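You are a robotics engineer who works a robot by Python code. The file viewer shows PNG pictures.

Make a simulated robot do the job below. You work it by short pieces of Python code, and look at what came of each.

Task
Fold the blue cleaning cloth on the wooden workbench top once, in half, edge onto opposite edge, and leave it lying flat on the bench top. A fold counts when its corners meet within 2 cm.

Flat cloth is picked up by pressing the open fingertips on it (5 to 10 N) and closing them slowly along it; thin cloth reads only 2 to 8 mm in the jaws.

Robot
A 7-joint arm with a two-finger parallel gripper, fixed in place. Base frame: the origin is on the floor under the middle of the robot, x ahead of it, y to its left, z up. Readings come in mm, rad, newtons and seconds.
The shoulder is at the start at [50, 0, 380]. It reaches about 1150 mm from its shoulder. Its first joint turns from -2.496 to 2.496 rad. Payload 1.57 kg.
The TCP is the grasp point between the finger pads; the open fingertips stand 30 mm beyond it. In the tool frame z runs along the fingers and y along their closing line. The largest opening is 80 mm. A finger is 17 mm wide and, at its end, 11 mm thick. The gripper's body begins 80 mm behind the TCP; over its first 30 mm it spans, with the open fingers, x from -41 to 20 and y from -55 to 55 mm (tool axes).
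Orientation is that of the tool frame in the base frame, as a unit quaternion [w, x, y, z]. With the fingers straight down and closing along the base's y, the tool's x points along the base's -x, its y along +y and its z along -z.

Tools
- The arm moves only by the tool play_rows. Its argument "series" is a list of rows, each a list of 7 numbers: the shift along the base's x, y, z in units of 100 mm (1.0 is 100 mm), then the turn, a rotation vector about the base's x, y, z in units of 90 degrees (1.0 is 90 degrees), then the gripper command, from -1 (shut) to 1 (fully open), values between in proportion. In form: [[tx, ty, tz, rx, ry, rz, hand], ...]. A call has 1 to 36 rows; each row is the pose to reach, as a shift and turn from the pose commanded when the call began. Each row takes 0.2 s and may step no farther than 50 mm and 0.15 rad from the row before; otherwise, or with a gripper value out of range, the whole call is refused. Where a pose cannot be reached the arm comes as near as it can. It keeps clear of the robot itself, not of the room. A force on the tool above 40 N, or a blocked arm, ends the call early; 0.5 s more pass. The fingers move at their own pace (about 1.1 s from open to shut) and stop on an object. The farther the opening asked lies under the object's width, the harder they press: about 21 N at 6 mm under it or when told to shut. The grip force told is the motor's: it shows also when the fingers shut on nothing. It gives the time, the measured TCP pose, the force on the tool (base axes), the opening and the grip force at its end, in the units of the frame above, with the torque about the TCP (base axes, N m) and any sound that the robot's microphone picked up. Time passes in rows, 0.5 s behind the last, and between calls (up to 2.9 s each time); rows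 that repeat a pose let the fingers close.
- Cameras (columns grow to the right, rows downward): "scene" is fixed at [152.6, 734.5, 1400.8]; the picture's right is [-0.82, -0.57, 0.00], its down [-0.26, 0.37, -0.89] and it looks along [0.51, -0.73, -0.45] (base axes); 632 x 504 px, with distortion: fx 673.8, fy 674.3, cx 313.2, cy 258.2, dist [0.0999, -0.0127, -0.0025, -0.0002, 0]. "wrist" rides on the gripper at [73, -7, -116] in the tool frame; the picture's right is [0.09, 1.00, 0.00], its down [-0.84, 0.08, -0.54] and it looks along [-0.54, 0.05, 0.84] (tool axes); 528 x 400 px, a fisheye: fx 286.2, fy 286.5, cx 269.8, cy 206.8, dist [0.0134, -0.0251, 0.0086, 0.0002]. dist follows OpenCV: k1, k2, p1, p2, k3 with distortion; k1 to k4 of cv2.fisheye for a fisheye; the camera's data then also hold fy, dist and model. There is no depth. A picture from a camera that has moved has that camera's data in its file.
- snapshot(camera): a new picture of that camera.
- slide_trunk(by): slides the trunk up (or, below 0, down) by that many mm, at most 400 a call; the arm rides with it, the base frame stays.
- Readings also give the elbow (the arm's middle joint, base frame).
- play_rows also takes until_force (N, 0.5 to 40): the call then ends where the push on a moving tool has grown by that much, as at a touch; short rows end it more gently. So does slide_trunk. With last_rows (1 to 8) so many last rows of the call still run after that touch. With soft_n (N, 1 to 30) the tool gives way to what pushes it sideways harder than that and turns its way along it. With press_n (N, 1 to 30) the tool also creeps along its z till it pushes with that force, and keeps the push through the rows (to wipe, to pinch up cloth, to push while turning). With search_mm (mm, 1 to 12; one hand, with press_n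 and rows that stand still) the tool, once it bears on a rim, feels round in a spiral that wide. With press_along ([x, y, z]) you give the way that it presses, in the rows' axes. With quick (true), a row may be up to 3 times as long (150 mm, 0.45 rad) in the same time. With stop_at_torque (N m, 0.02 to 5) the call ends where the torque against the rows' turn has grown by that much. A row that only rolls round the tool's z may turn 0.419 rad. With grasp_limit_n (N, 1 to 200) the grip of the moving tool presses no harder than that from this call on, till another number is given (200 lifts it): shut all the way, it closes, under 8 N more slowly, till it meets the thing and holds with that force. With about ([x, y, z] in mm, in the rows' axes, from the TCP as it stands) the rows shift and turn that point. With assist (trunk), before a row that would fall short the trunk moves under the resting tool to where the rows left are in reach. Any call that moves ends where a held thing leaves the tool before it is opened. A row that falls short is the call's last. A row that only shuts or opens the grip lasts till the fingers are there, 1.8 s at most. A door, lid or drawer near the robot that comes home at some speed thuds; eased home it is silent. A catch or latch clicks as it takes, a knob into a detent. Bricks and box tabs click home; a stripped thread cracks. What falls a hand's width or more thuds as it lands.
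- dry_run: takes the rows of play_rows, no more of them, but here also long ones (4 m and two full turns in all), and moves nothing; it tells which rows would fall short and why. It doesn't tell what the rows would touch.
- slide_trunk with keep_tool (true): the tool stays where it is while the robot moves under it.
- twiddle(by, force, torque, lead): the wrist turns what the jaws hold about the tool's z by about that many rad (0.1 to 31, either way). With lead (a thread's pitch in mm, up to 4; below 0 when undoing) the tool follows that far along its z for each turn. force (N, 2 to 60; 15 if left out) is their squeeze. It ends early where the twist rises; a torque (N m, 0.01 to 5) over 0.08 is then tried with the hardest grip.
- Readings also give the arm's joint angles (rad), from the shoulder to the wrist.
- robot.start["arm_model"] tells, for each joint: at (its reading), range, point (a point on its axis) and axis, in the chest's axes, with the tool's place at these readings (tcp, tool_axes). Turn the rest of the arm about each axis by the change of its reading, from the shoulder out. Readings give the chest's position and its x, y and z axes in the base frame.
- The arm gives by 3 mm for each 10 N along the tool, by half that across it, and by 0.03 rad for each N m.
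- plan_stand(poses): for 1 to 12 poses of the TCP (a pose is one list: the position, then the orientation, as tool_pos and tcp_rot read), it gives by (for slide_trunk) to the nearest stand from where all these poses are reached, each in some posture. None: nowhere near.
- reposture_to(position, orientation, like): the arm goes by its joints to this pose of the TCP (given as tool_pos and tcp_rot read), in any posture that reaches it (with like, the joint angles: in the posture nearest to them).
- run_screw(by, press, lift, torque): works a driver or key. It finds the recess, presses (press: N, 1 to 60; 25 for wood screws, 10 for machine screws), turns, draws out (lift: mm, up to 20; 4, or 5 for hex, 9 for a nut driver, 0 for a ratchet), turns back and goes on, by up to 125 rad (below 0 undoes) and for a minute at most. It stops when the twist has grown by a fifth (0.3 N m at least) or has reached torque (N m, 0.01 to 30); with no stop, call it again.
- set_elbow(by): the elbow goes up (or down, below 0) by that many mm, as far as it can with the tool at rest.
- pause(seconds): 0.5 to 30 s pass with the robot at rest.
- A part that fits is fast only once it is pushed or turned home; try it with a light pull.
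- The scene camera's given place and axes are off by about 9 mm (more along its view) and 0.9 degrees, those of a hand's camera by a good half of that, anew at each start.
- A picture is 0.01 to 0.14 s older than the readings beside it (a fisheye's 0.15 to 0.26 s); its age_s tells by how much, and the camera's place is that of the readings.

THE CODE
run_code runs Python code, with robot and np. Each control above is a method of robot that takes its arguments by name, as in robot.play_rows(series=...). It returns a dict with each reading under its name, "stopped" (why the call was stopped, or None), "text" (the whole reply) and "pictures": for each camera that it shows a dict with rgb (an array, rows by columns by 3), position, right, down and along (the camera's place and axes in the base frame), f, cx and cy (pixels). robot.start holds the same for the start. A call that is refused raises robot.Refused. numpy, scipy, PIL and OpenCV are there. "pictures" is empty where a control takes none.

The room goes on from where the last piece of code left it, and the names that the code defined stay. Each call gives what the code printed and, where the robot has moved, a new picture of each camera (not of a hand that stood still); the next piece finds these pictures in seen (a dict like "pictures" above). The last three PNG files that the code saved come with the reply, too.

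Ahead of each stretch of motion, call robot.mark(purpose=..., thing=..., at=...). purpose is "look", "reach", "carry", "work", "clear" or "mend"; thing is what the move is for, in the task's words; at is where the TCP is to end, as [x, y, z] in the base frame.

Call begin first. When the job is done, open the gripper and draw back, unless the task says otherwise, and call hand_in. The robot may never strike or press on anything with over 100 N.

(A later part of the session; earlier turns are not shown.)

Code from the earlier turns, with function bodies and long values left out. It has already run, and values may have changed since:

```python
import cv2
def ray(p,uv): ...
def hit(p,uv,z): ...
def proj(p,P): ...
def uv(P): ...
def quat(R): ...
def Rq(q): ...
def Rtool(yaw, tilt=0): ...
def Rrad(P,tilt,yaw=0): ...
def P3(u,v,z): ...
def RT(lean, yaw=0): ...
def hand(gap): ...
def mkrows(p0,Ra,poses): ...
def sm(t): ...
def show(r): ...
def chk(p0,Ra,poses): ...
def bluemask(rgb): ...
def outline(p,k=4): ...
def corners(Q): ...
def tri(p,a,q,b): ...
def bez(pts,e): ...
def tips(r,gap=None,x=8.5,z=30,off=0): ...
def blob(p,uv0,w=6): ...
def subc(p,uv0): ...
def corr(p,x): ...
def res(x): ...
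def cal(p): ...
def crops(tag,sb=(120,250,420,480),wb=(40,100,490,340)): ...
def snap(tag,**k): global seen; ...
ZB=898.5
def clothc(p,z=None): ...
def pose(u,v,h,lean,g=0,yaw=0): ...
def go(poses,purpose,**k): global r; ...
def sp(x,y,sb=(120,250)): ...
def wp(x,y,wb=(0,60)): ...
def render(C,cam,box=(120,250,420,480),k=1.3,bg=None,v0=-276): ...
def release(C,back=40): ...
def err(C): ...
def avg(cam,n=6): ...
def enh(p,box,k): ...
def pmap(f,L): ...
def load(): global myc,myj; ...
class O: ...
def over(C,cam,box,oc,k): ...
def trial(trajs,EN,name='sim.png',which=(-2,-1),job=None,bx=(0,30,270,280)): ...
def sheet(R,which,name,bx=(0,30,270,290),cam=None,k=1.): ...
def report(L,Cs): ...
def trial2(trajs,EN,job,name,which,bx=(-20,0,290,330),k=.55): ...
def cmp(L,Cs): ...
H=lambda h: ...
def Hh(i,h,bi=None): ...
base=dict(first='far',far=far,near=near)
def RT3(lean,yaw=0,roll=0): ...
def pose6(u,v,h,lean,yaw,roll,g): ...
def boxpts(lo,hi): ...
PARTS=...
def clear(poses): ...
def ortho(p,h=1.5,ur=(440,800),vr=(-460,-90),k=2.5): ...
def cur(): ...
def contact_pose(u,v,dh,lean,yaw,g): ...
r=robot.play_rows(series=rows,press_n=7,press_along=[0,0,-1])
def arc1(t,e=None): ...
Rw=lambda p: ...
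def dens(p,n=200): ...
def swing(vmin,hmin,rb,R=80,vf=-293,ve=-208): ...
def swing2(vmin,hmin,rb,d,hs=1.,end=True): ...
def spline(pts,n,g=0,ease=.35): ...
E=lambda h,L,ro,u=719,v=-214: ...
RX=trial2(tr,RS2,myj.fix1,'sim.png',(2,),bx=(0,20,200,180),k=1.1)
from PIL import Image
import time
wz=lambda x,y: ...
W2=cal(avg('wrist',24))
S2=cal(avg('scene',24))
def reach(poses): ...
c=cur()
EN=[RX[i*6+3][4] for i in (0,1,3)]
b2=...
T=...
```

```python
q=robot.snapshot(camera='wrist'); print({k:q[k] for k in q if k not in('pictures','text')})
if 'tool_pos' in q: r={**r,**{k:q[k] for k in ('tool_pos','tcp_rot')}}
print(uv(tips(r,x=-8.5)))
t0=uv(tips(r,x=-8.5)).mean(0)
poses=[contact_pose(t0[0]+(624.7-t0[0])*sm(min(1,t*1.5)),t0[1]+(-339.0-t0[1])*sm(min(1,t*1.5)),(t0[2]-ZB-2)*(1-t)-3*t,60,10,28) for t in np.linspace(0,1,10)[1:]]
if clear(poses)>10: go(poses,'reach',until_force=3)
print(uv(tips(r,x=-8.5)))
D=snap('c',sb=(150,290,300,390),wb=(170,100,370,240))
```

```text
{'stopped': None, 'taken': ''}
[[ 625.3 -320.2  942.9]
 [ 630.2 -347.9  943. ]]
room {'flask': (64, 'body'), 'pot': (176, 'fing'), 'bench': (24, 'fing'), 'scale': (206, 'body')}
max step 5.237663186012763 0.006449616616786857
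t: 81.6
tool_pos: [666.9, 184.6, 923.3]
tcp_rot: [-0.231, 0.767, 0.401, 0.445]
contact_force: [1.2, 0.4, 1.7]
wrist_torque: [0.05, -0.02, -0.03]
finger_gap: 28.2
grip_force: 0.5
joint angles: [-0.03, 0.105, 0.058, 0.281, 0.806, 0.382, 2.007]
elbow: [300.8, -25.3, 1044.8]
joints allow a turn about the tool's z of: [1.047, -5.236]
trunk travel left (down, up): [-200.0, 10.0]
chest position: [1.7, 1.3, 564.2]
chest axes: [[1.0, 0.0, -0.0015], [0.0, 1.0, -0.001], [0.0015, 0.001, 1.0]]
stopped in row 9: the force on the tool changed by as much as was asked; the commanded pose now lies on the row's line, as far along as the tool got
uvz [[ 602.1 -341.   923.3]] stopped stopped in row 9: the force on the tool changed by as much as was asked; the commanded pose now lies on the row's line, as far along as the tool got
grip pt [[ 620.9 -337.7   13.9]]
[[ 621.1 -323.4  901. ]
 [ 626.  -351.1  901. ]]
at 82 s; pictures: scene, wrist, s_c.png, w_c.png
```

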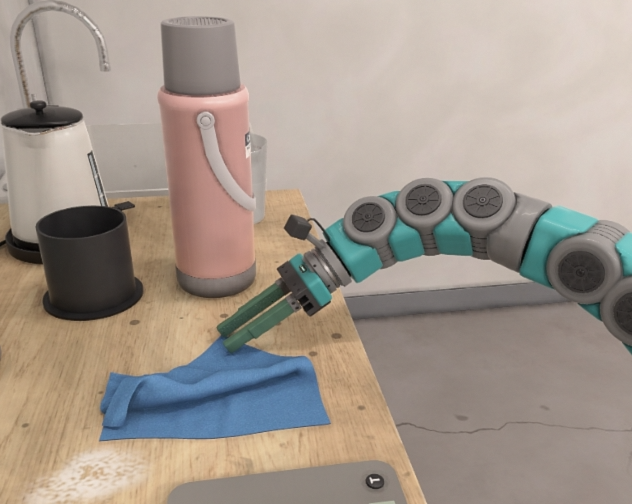

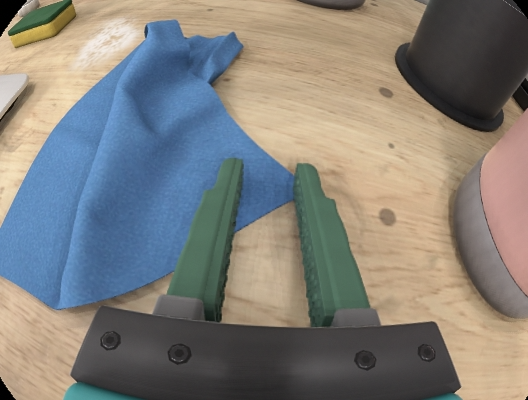

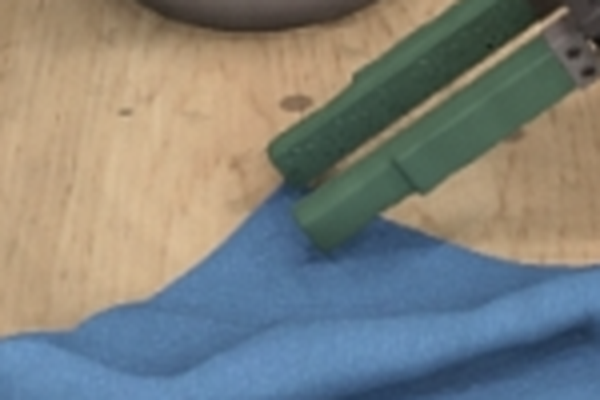

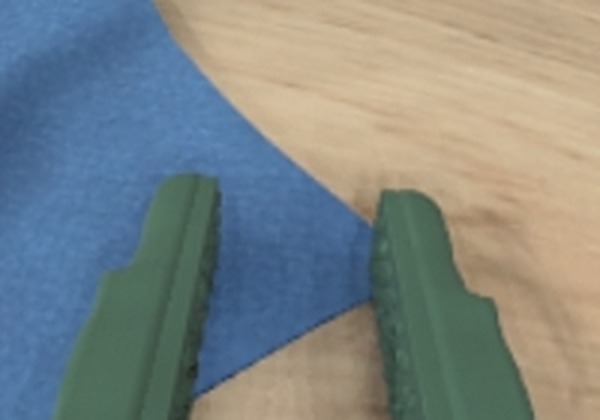

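```python
robot.mark(purpose='work',thing='blue cleaning cloth',at=[float(x) for x in r['tool_pos']])
r=robot.play_rows(series=[[0,0,0,0,0,0,hand(g)] for g in (28,28,28,24,20,16,12,8,4,0,0)],press_n=7,press_along=[0,0,-1])
show(r); print(cur(), uv(tips(r,x=-8.5)))
D=snap('d',sb=(150,290,300,390),wb=(170,100,370,240))
```

```text
t: 86.2
tool_pos: [667.8, 183.4, 923.9]
tcp_rot: [-0.232, 0.766, 0.399, 0.447]
contact_force: [-1.0, 0.1, 6.2]
mean force: [0.22, 0.1, 6.52]
wrist_torque: [0.11, -0.12, 0.02]
finger_gap: 2.1
grip_force: 20.6
joint angles: [-0.033, 0.103, 0.059, 0.284, 0.808, 0.377, 2.0]
elbow: [298.7, -26.2, 1048.2]
joints allow a turn about the tool's z of: [1.047, -5.411]
trunk travel left (down, up): [-200.0, 10.0]
chest position: [1.4, 1.2, 564.3]
chest axes: [[1.0, 0.0, -0.0009], [0.0, 1.0, -0.0008], [0.0009, 0.0008, 1.0]]
uvz [[ 601.9 -342.5  923.9]] stopped None
[ 620.7 -339.2   14.6] [[ 623.3 -337.7  901.7]
 [ 623.7 -339.8  901.7]]
at 86 s; pictures: scene, wrist, s_d.png, w_d.png
```

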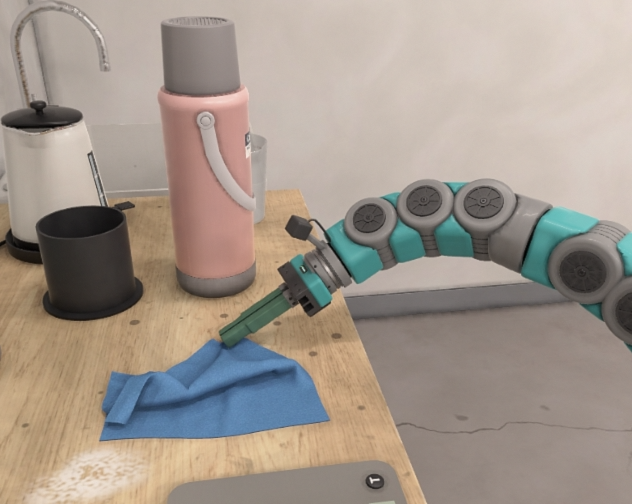

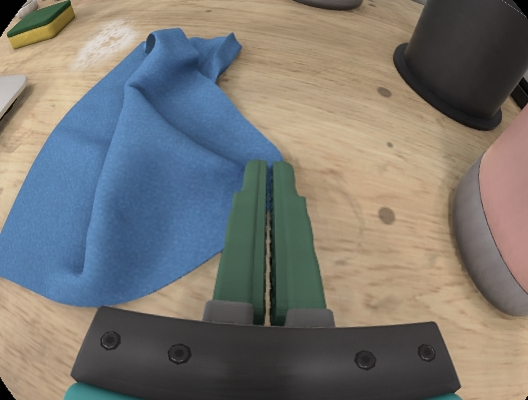

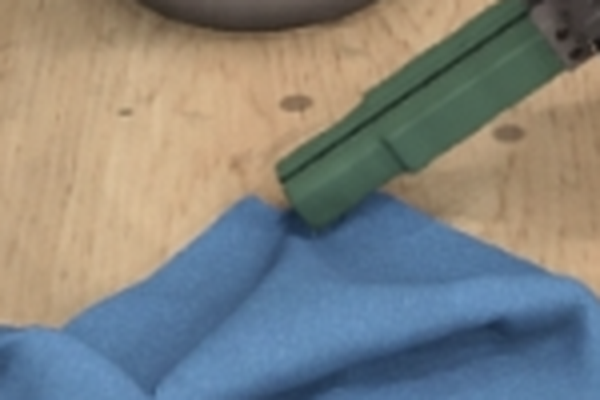

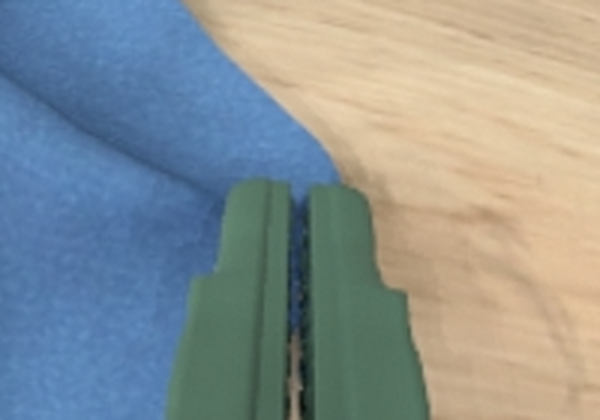

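```python
s0=cur(); e2=np.array([532.,-188,22]); ctrl=[s0,s0+[0,28,105],e2+[38,8,105],e2]
def p2(t,g=0):
    return pose6(*bez(ctrl,t),60+19*min(1,1.4*t),10+18*t,-170*t,g)
ts=np.linspace(0,1,21)[1:]; ts=0.78*(0.7*ts+0.3*sm(ts))
poses=[p2(t) for t in ts]
print(np.array([bez(ctrl,t) for t in (.2,.4,.6,.78,.9)]))
clear([p2(t) for t in np.linspace(.8,1,8)])
if clear(poses)>10: go(poses,'work')
D=snap('e',sb=(70,270,370,470),wb=(0,0,528,300))
```

```text
[[ 615.2 -312.    65.7]
 [ 600.5 -271.6   92.8]
 [ 579.7 -229.7   95. ]
 [ 558.3 -200.4   75.1]
 [ 543.7 -189.5   50.1]]
room {'flask': (199, 'body'), 'pot': (303, 'body'), 'bench': (13, 'body'), 'scale': (93, 'body')}
room {'flask': (75, 'body'), 'pot': (188, 'fing'), 'bench': (33, 'body'), 'scale': (103, 'cam')}
max step 10.862629066804017 0.13994477438076242
t: 90.6
tool_pos: [528.6, 231.8, 972.9]
tcp_rot: [0.335, -0.142, 0.759, 0.54]
contact_force: [0.3, -0.2, 0.5]
wrist_torque: [0.01, -0.01, 0.01]
finger_gap: 2.0
grip_force: 20.9
joint angles: [-0.468, -0.033, 0.426, 0.384, 0.328, 0.274, -0.382]
elbow: [232.2, -127.9, 1004.8]
joints allow a turn about the tool's z of: [3.84, -3.142]
trunk travel left (down, up): [-200.0, 10.0]
chest position: [1.4, 1.0, 564.3]
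chest axes: [[1.0, 0.0, -0.0008], [0.0, 1.0, -0.0006], [0.0008, 0.0006, 1.0]]
uvz [[ 537.7 -209.9  972.9]] stopped None
grip pt [[ 557.4 -201.2   70.2]]
at 91 s; pictures: scene, wrist, s_e.png, w_e.png
```

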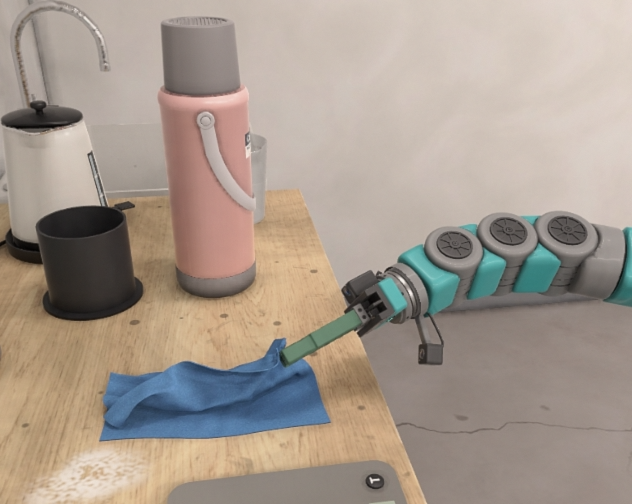

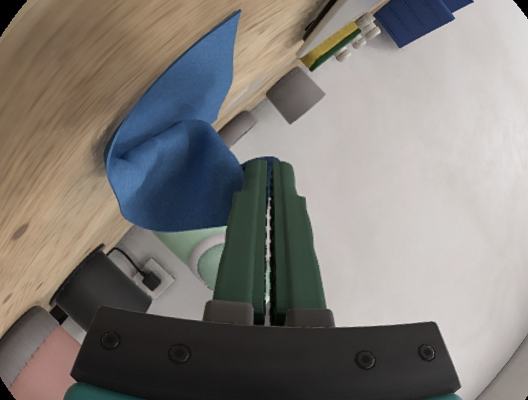

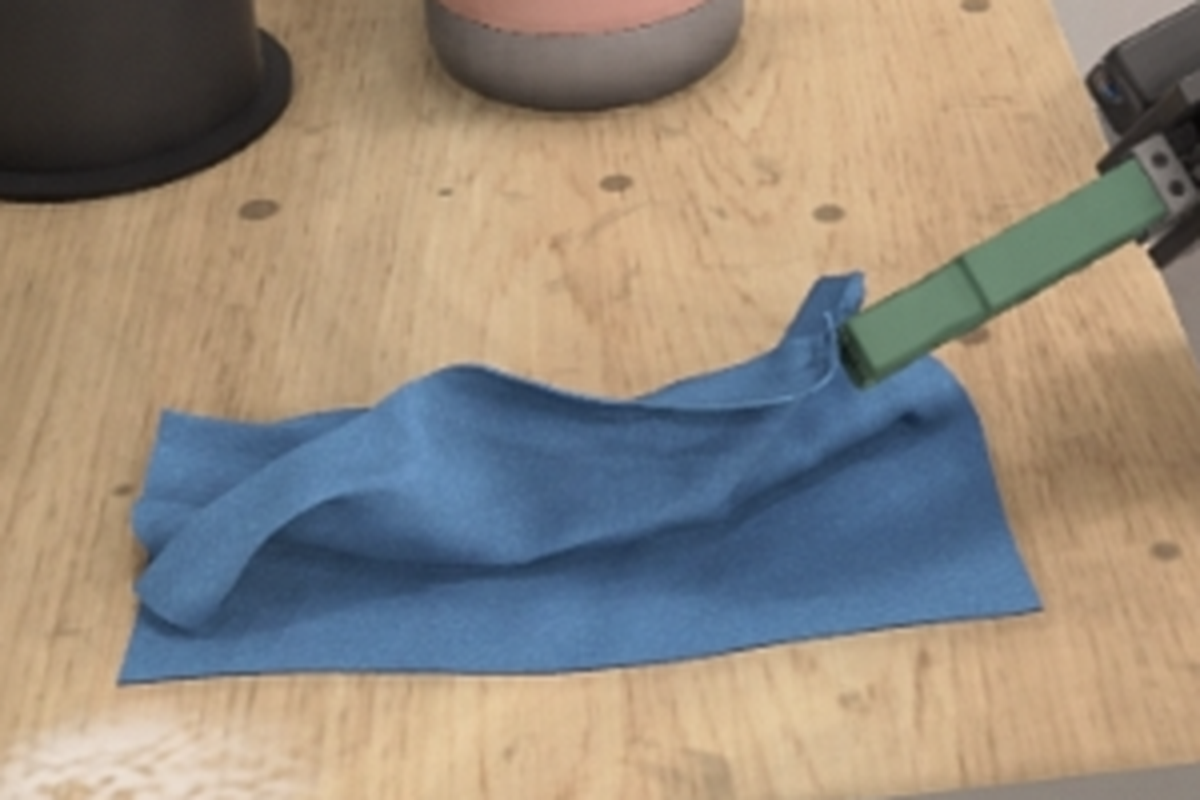

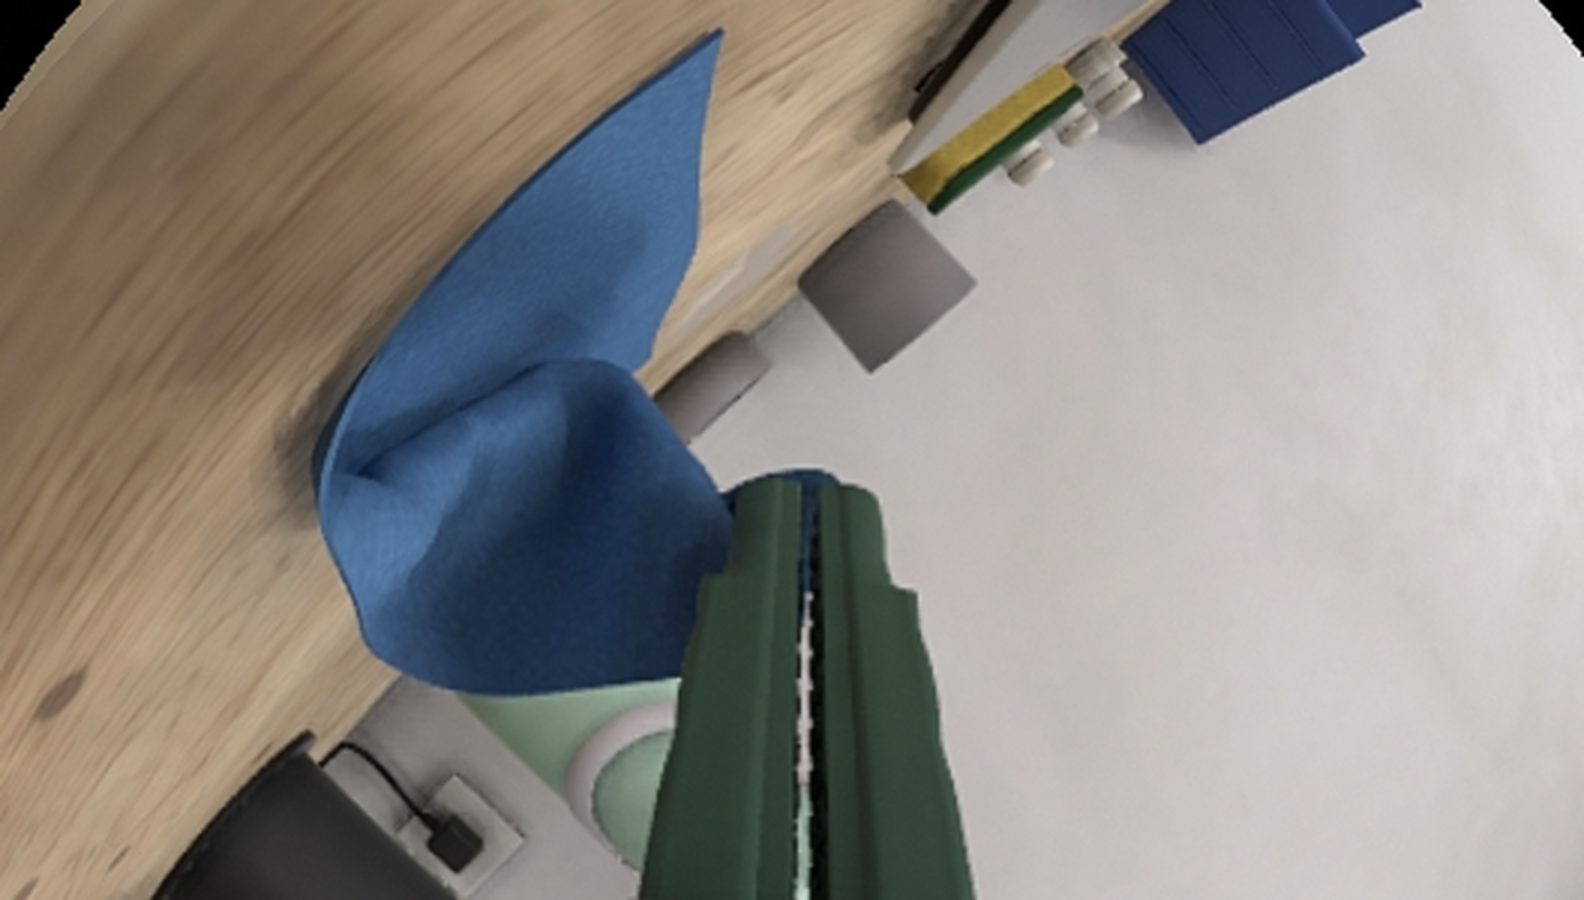

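```python
S=cal(avg('scene',16)); W=cal(avg('wrist',8))
box=(240,325,320,385); k=14
im=np.array(Image.fromarray(S['rgb']).crop(box).resize((80*k,60*k),Image.LANCZOS)).astype(float); im=np.clip((im-15)*1.5,0,255).astype(np.uint8)
R=Rq(r['tcp_rot']); p=np.array(r['tool_pos'])
for nm,t in {'c':(-8.5,0,30),'+':(-8.5,12,30),'-':(-8.5,-12,30),'x':(8.5,0,30)}.items():
    P=p+R@t; q=(proj(S,P.reshape(1,3))[0]-box[:2]+.5)*k; cv2.circle(im,tuple(int(x) for x in q),4,(255,0,0),-1); cv2.putText(im,nm,tuple(int(x) for x in q),0,.8,(255,255,0),2); print(nm,uv(P)-[0,0,ZB])
Image.fromarray(im).save('z.png')
Image.fromarray(enh(S,(90,325,340,450),5)).save('e2.png')
for nm,xy,h in (('fartip',(137,590),4),('hemend',(195,630),4),('FL',(118,685),1.5),('NL',(1042,608),1.5),('roll',(520,565),4),('roll2',(730,520),4),('roll3',(912,418),6)):
    print(nm,uv(hit(S,[sp(*xy,(70,270))],ZB+h)))
S_e,W_e=S,W
```

```text
c [[ 568.2 -203.3   74.3]]
+ [[ 566.5 -195.2   82.9]]
- [[ 569.9 -211.4   65.6]]
x [[ 561.1 -192.7   63. ]]
fartip [[ 764.2 -210.3  902.5]]
hemend [[ 746.8 -190.6  902.5]]
FL [[ 765.1 -174.9  900. ]]
NL [[ 516.9 -164.5  900. ]]
roll [[ 659.9 -203.1  902.5]]
roll2 [[ 600.  -213.4  902.5]]
roll3 [[ 541.6 -250.9  904.5]]
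at 91 s; pictures: z.png, e2.png
```

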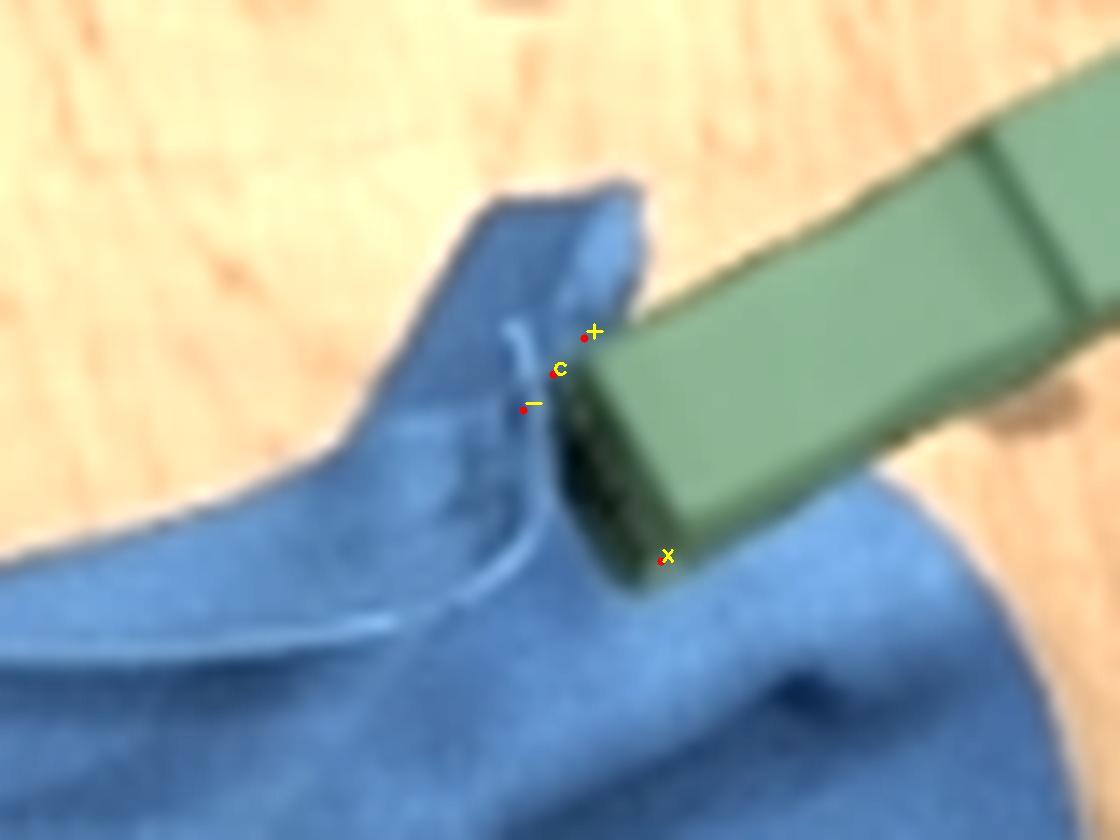

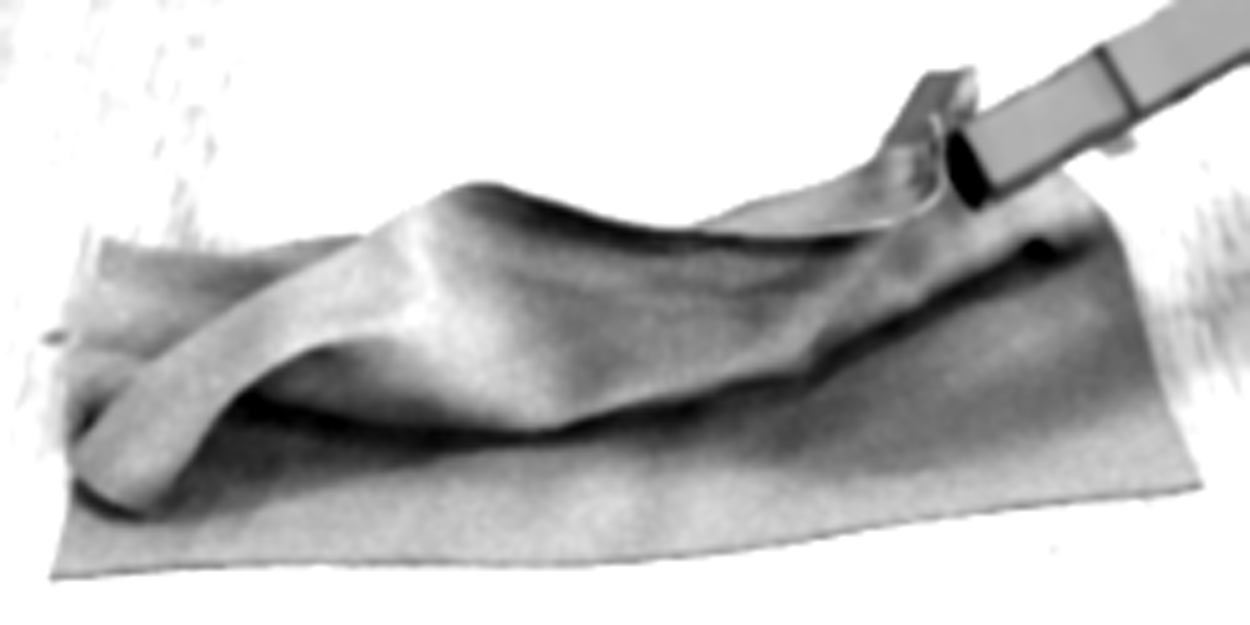

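```python
s1=cur(); e2=np.array([536.,-193,23]); ctrl=[s1,s1+[-8,12,-10],e2+[6,12,16],e2]
ts=np.linspace(0,1,10)[1:]; ts=0.7*ts+0.3*sm(ts)
poses=[pose6(*bez(ctrl,t),79,24+2*t,-133-39*t,0) for t in ts]
if clear(poses)>10: go(poses,'work')
D=snap('f',sb=(70,270,370,470),wb=(0,0,528,300))
```

```text
room {'flask': (200, 'body'), 'pot': (304, 'body'), 'bench': (13, 'body'), 'scale': (89, 'body')}
max step 7.22471443424139 0.08779403211376782
t: 93.1
tool_pos: [509.0, 223.5, 927.2]
tcp_rot: [0.49, -0.406, 0.657, 0.404]
contact_force: [0.8, 0.4, 0.0]
wrist_torque: [0.04, 0.01, 0.01]
finger_gap: 2.0
grip_force: 21.1
joint angles: [-0.435, -0.052, 0.534, 0.422, 0.113, 0.253, -1.068]
elbow: [232.5, -155.6, 963.8]
joints allow a turn about the tool's z of: [4.538, -2.094]
trunk travel left (down, up): [-200.0, 10.0]
chest position: [1.4, 1.0, 563.9]
chest axes: [[1.0, 0.0, -0.0008], [0.0, 1.0, -0.0005], [0.0008, 0.0005, 1.0]]
uvz [[ 518.  -201.9  927.2]] stopped None
grip pt [[ 537.3 -192.3   24.4]]
at 93 s; pictures: scene, wrist, s_f.png, w_f.png
```

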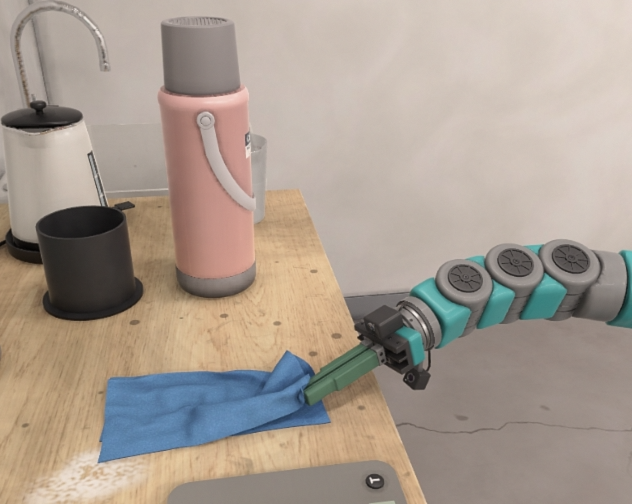

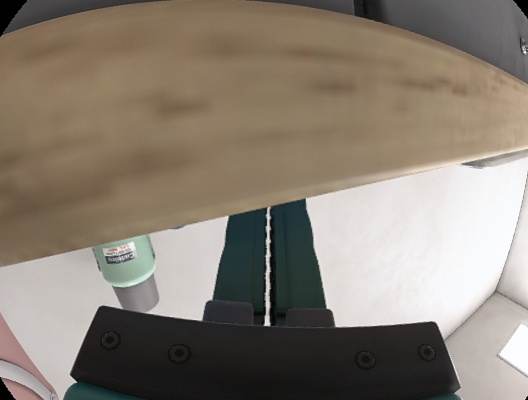

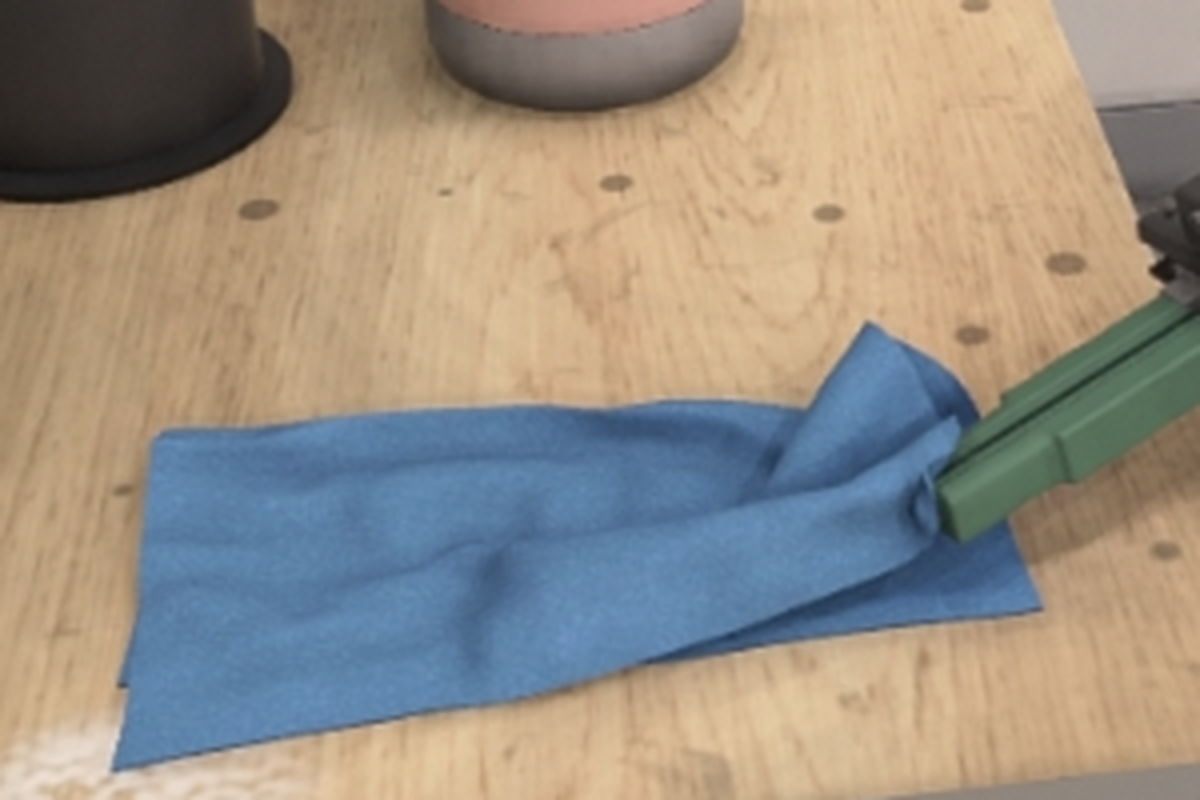

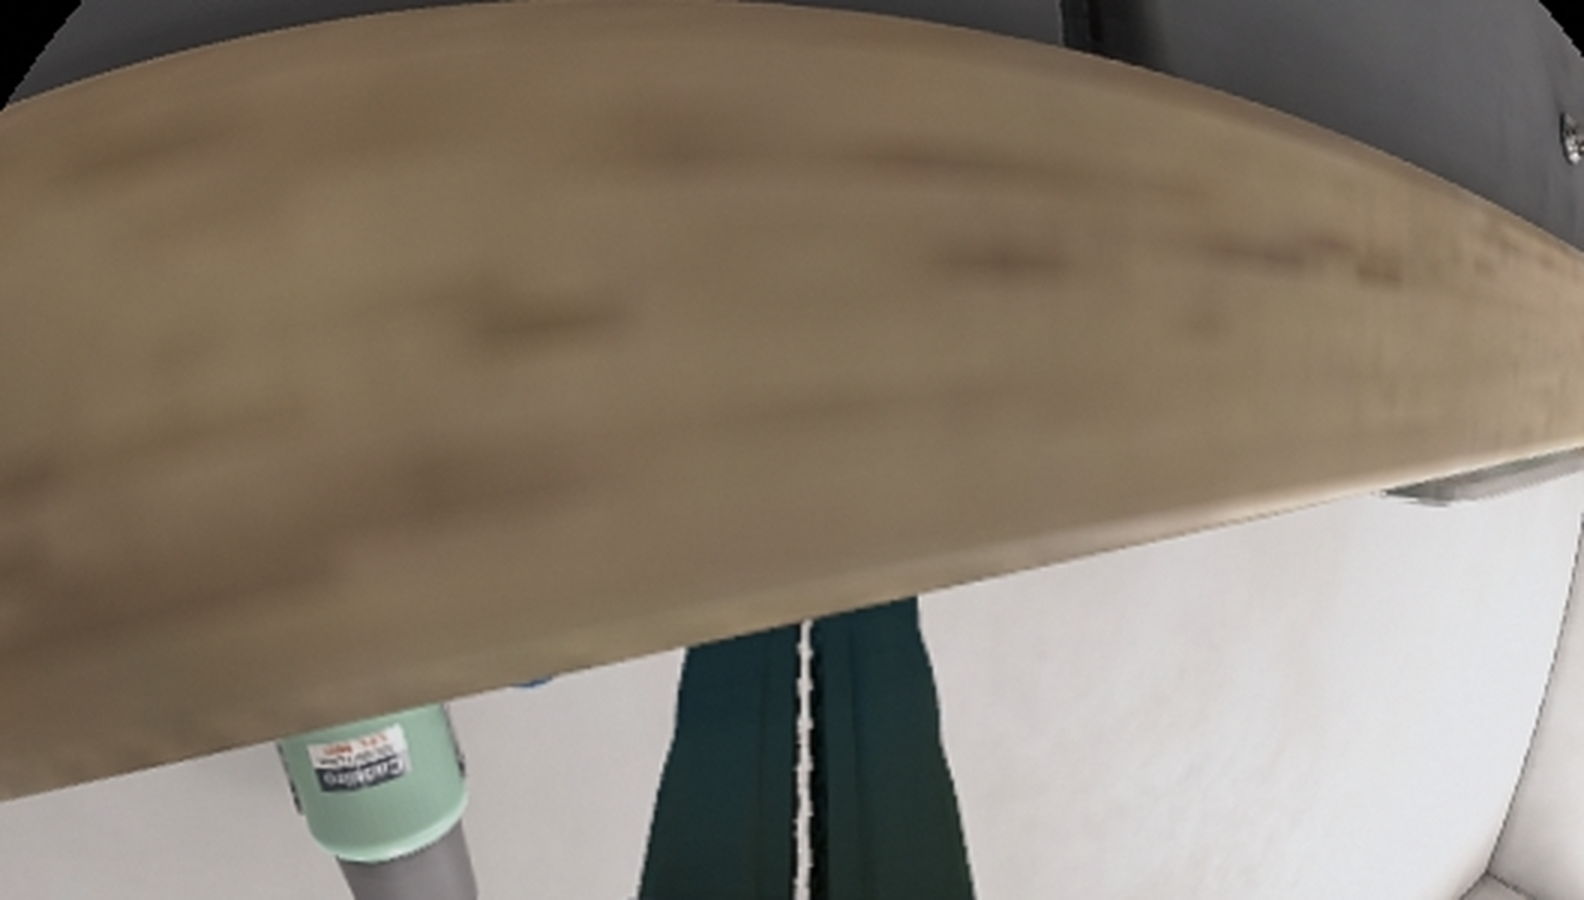

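```python
S=cal(avg('scene',24)); S_f=S
Image.fromarray(enh(S,(90,335,340,470),5)).save('e2.png')
Image.fromarray(ortho(S,ur=(480,800),vr=(-370,-110),k=3.5)).save('o.png')
box=(250,340,340,430); k=12
im=np.array(Image.fromarray(S['rgb']).crop(box).resize((90*k,90*k),Image.LANCZOS)).astype(float); im=np.clip((im-15)*1.5,0,255).astype(np.uint8)
R=Rq(r['tcp_rot']); p=np.array(r['tool_pos'])
for nm,t in {'c':(-8.5,0,30),'+':(-8.5,12,30),'-':(-8.5,-12,30),'x':(8.5,0,30)}.items():
    P=p+R@t; q=(proj(S,P.reshape(1,3))[0]-box[:2]+.5)*k; cv2.circle(im,tuple(int(x) for x in q),4,(255,0,0),-1); cv2.putText(im,nm,tuple(int(x) for x in q),0,.8,(255,255,0),2); print(nm,uv(P)-[0,0,ZB])
Image.fromarray(im).save('z.png')
for nm,xy,h in (('fartip',(112,772),2),('FL',(118,686),1.5),('NL',(1042,608),1.5),('apex',(157,433),8)):
    print(nm,uv(hit(S,[sp(*xy,(70,270))],ZB+h)))
print(uv(S['position']))
```

```text
c [[ 546.3 -189.2   31.2]]
+ [[ 541.4 -178.4   32.8]]
- [[ 551.3 -200.    29.6]]
x [[ 542.4 -188.6   14.6]]
fartip [[ 762.3 -141.5  900.5]]
FL [[ 765.1 -174.5  900. ]]
NL [[ 516.9 -164.5  900. ]]
apex [[ 765.9 -277.7  906.5]]
[[ 629.3  418.6 1399.7]]
at 93 s; pictures: e2.png, o.png, z.png
```

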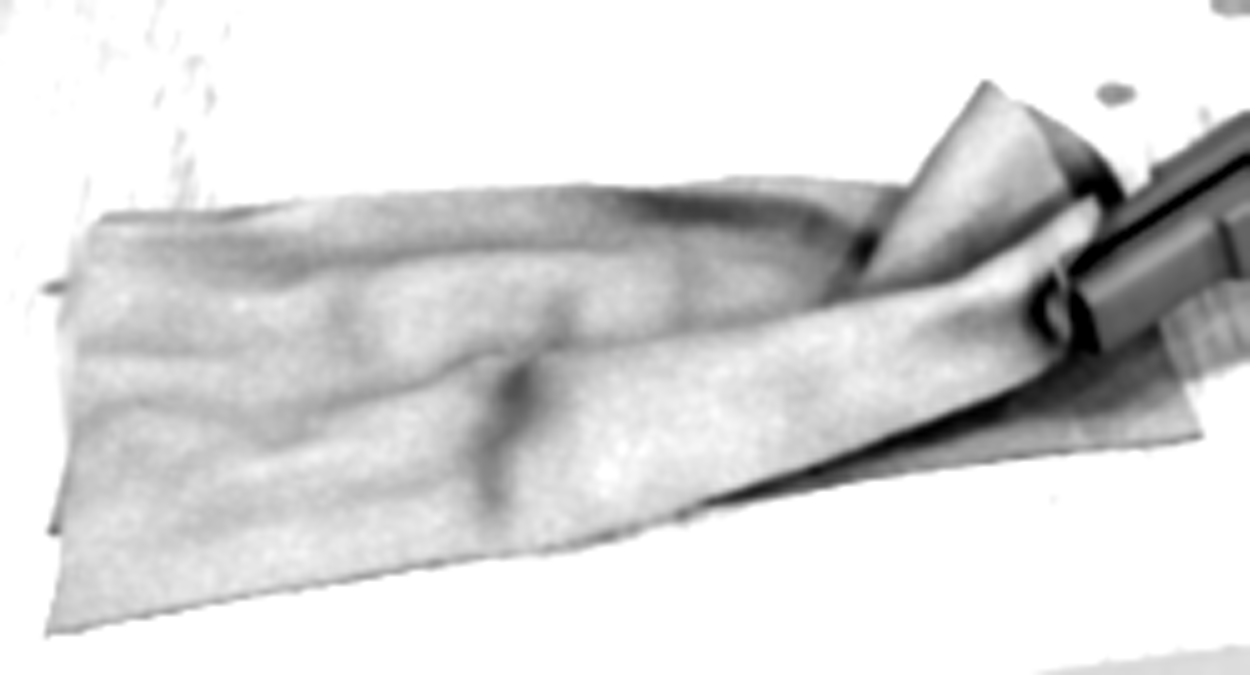

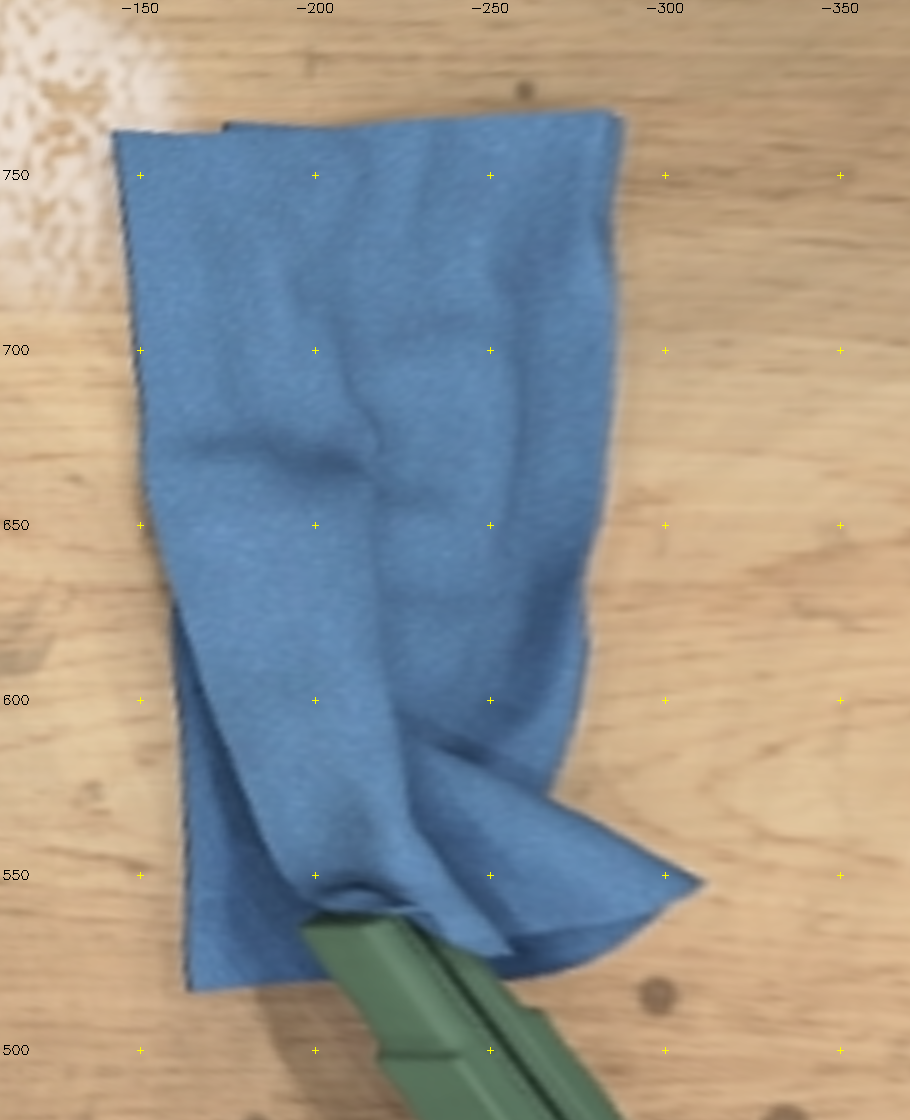

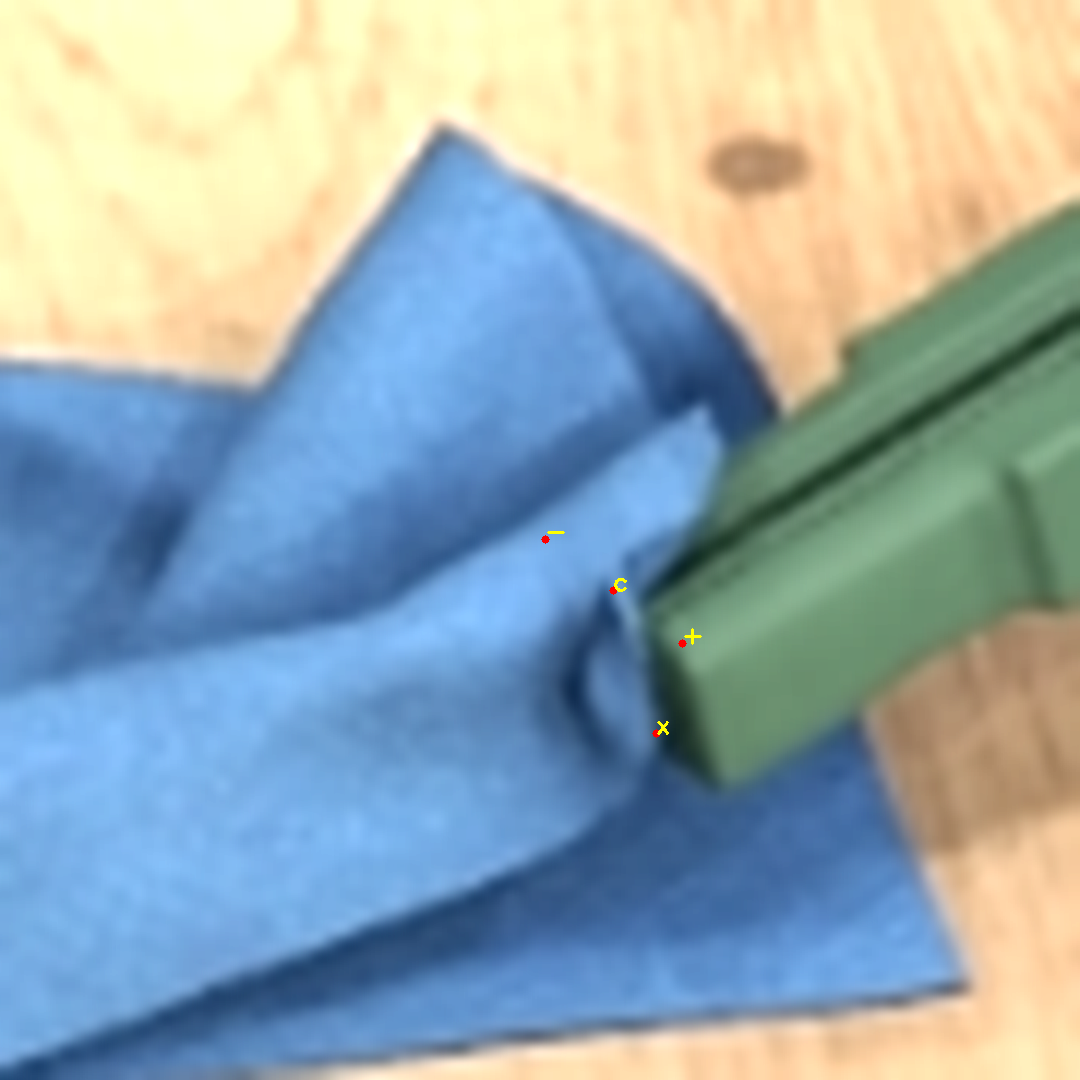

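```python
W=cal(avg('wrist',8)); W_f=W
Image.fromarray(W['rgb']).crop((150,205,210,245)).resize((900,600),Image.LANCZOS).save('z.png')
zs=lambda x,y:(250+(x+.5)/12-.5,340+(y+.5)/12-.5)
print(uv(W['position'])-[0,0,ZB])
print(tri(S,zs(445,125),W,(177.5,228.3))-[0,0,ZB])
for nm,xy in dict(peak=(445,125),k=(530,185),v=(650,410),pk2=(705,405),foot=(150,610),fr=(265,385),b1=(700,290),b2=(780,410)).items():
    print(nm,[tuple(int(round(x)) for x in uv(hit(S,[zs(*xy)],ZB+h))[0][:2]) for h in (0,10,20,30,40,50)])
```

```text
[[ 403.7 -251.   -17.1]]
[[ 555.6 -240.3   49.8]
 [ 555.8 -239.9   49.1]]
peak [(547, -313), (549, -298), (551, -284), (552, -269), (554, -255), (556, -240)]
k [(540, -300), (542, -286), (543, -272), (545, -257), (547, -243), (549, -229)]
v [(533, -258), (535, -245), (537, -231), (539, -218), (541, -204), (542, -191)]
pk2 [(527, -258), (529, -245), (531, -231), (533, -218), (535, -204), (537, -191)]
foot [(587, -234), (587, -221), (588, -208), (589, -195), (590, -182), (591, -169)]
fr [(572, -269), (573, -255), (574, -242), (575, -228), (576, -214), (577, -200)]
b1 [(525, -278), (527, -264), (529, -251), (531, -237), (533, -223), (535, -209)]
b2 [(520, -256), (522, -243), (524, -229), (526, -216), (528, -202), (531, -189)]
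at 93 s; pictures: z.png
```

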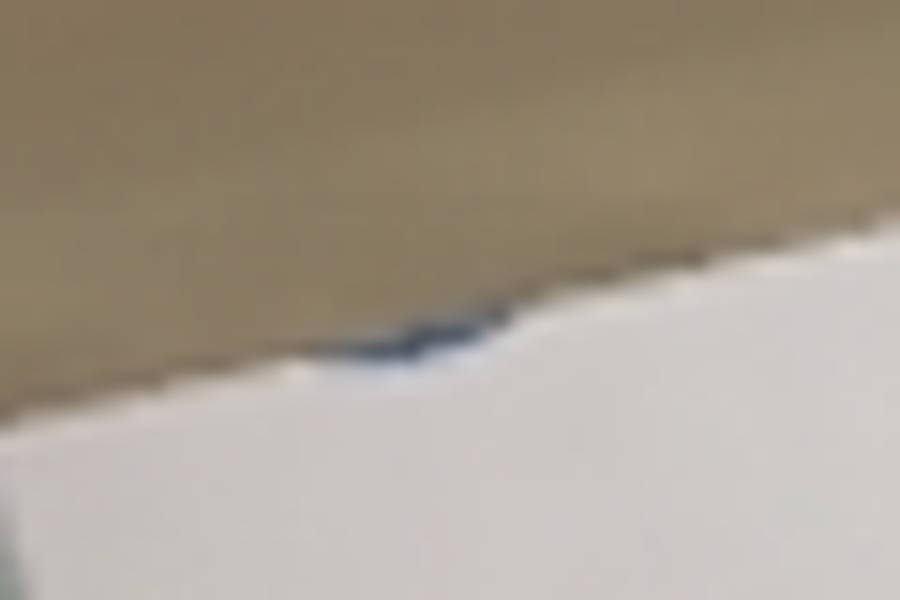

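```python
open('myj.py','a').write('''

def setp(C,c=None,**k):
    if c:
        kb=myc.G*c**3/C.h**4; C.B=C.B*(kb/C.kb); C.kb=kb
    for a,b in k.items():
        if a=='shear': C.ks=myc.G*250/0.016/C.h**2*b
        else: setattr(C,a,b)
def pinchN(C):
    N=C.N; i=N-1-C.I; j=C.J; ix=lambda a,b:np.nonzero((i==a)&(j==b))[0][0]
    c=C.x[ix(0,0)]; d=C.x[ix(2,2)]-c; d/=np.linalg.norm(d); q=c+d*22; a=np.radians(10); e2=np.array([-np.sin(a),np.cos(a),0]); e1=np.array([np.cos(a),np.sin(a),0])
    gap=28; rel=C.x-q; k=np.nonzero((i<=4)&(j<=4)&(abs(rel@e1)<C.h*1.02)&(rel@e2<gap/2+5))[0]
    C.fix=k; x0=C.x[k].copy(); w=(x0-q)@e2
    def fn(t):
        f=1-0.88*t; wi=np.clip(w,-gap/2,gap/2); y=x0+((f-1)*wi)[:,None]*e2; y[:,2]+=(gap/2-abs(wi))*np.sqrt(1-f*f); return y,None
    C.run(.25,lambda t:fn(t**1.5))
    R=RR(60,10); o=np.array([q[0],q[1],0])+R@[8.5,0,-8]; k=k[w<16]; C.fix=k; C.loc=(C.x[k]-o)@R; C.g6=np.r_[o,60,10,0]
def real3(a):
    C,k=a; C=mk(C); setp(C,**k); pinchN(C); off=np.array([0,276,-1.5])
    s0=np.array([620.7,-339.2,14.6]); e2=np.array([532.,-188,22]); ct=[s0,s0+[0,28,105],e2+[38,8,105],e2]
    pts=[np.r_[myc.bez(ct,t)+off-[0,0,4],60+19*min(1,1.4*t),10+18*t,-170*t] for t in np.linspace(.12,.78,12)]
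    move6(C,pts,2.); xs=[C.x.copy()]
    s1=np.array([557.4,-201.2,70.2]); e2=np.array([537.,-192.5,24]); ct=[s1,s1+[-8,12,-10],e2+[6,12,16],e2]
    move6(C,[np.r_[myc.bez(ct,t)+off,79,24+2*t,-133-39*t] for t in np.linspace(.15,1,7)],1.); move6(C,[C.g6],.3); xs.append(C.x.copy())
    return xs,C.__dict__
''')
load(); t=time.time()
KS=[dict(c=14,ky=.04,cs=1.),dict(c=14,ky=.1,cs=1.),dict(c=18,ky=.02,cs=1.),dict(c=18,ky=.05,cs=1.),dict(c=12,ky=.1,cs=1.,shear=1.),dict(c=15,ky=.05,cs=1.,shear=1.),dict(c=22,ky=.02,cs=1.),dict(c=12,ky=.2,kf=4.,cs=1.)]
R3=pmap(myj.real3,[(RX[9][4],k) for k in KS]); print(time.time()-t)
def rs(x,cam=None,box=(90,335,345,470),k=1.3):
    o=O(); o.x=x; o.N=int(round(len(x)**.5)); return render(o,cam or S_f,box,k=k)
ims=[np.hstack([rs(x) for x in xs]) for xs,_ in R3]
ims+= [np.hstack([cv2.resize(P['rgb'][335:470,90:345],ims[0].shape[1]//2 and (ims[0].shape[1]//2,ims[0].shape[0])) for P in (S_e,S_f)])]*2
Image.fromarray(np.vstack([np.hstack(ims[i:i+2]) for i in range(0,10,2)])).save('m.png')
for xs,_ in R3: print(xs[1][:,2].max().round())
```

```text
69.39713311195374
36.0
36.0
38.0
47.0
51.0
41.0
50.0
35.0
at 93 s; pictures: m.png
```

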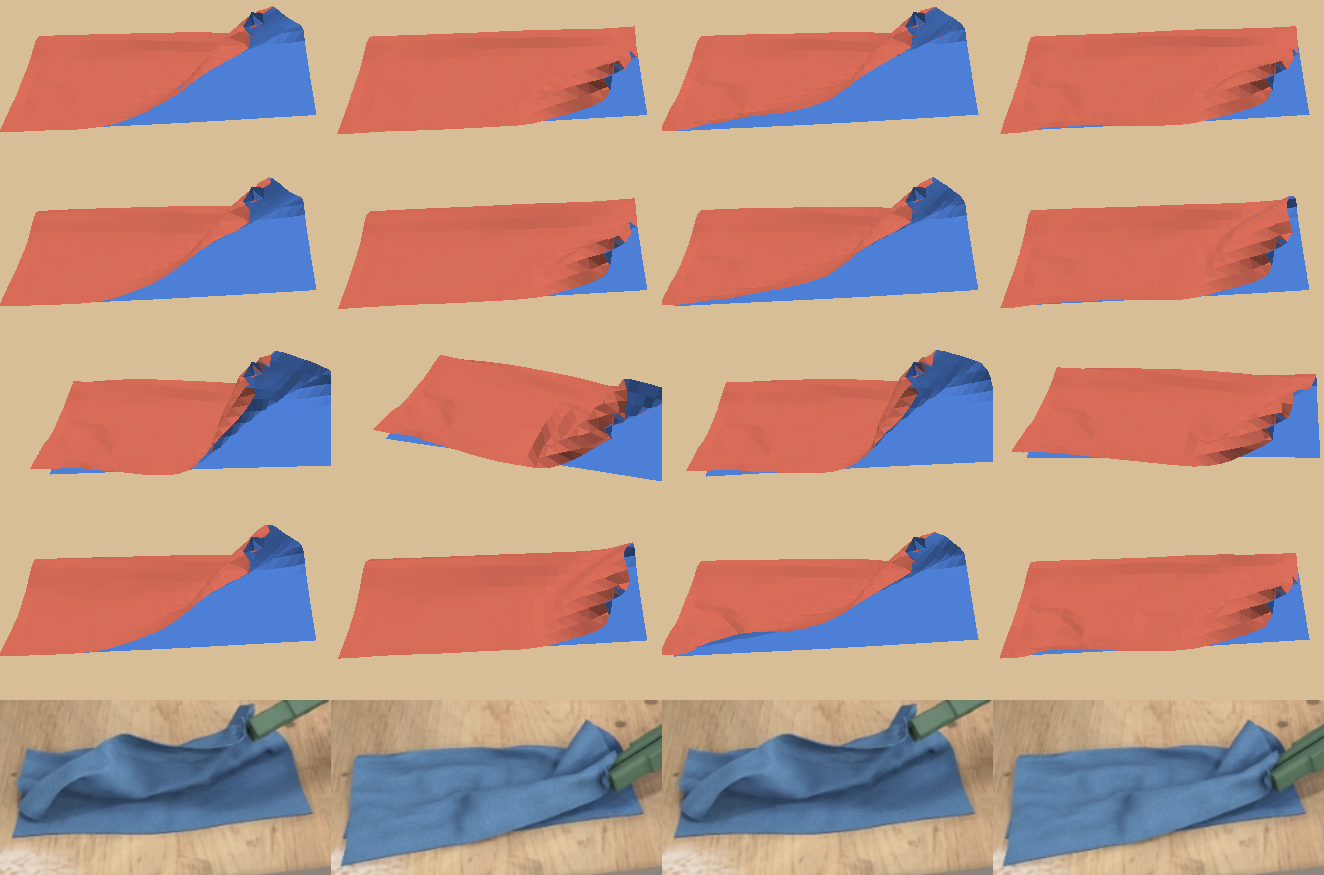

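```python
load(); t=time.time(); st=RX[9][4]; print(st['ks']/(9810*250/0.016/10.5**2),st['mu'])
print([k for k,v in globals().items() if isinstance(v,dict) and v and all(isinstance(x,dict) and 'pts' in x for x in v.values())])
KS=[dict(c=c,ky=ky,cs=1.,shear=sh,sy=sy) for c,ky,sh,sy in ((14,.05,.002,.3),(14,.05,.006,.3),(18,.05,.002,.3),(18,.05,.006,.3),(18,.1,.004,.3),(22,.04,.004,.3),(14,.15,.004,.3),(18,.05,.02,.3))]
R3=pmap(myj.real3,[(RX[9][4],k) for k in KS]); print(time.time()-t)
ims=[np.hstack([rs(x) for x in xs]) for xs,_ in R3]
ims+= [np.hstack([cv2.resize(P['rgb'][335:470,90:345],ims[0].shape[1]//2 and (ims[0].shape[1]//2,ims[0].shape[0])) for P in (S_e,S_f)])]*2
Image.fromarray(np.vstack([np.hstack(ims[i:i+2]) for i in range(0,10,2)])).save('m.png')
for xs,_ in R3: print(xs[1][:,2].max().round())
```

```text
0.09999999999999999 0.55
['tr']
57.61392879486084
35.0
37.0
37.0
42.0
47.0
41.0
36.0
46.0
at 93 s; pictures: m.png
```

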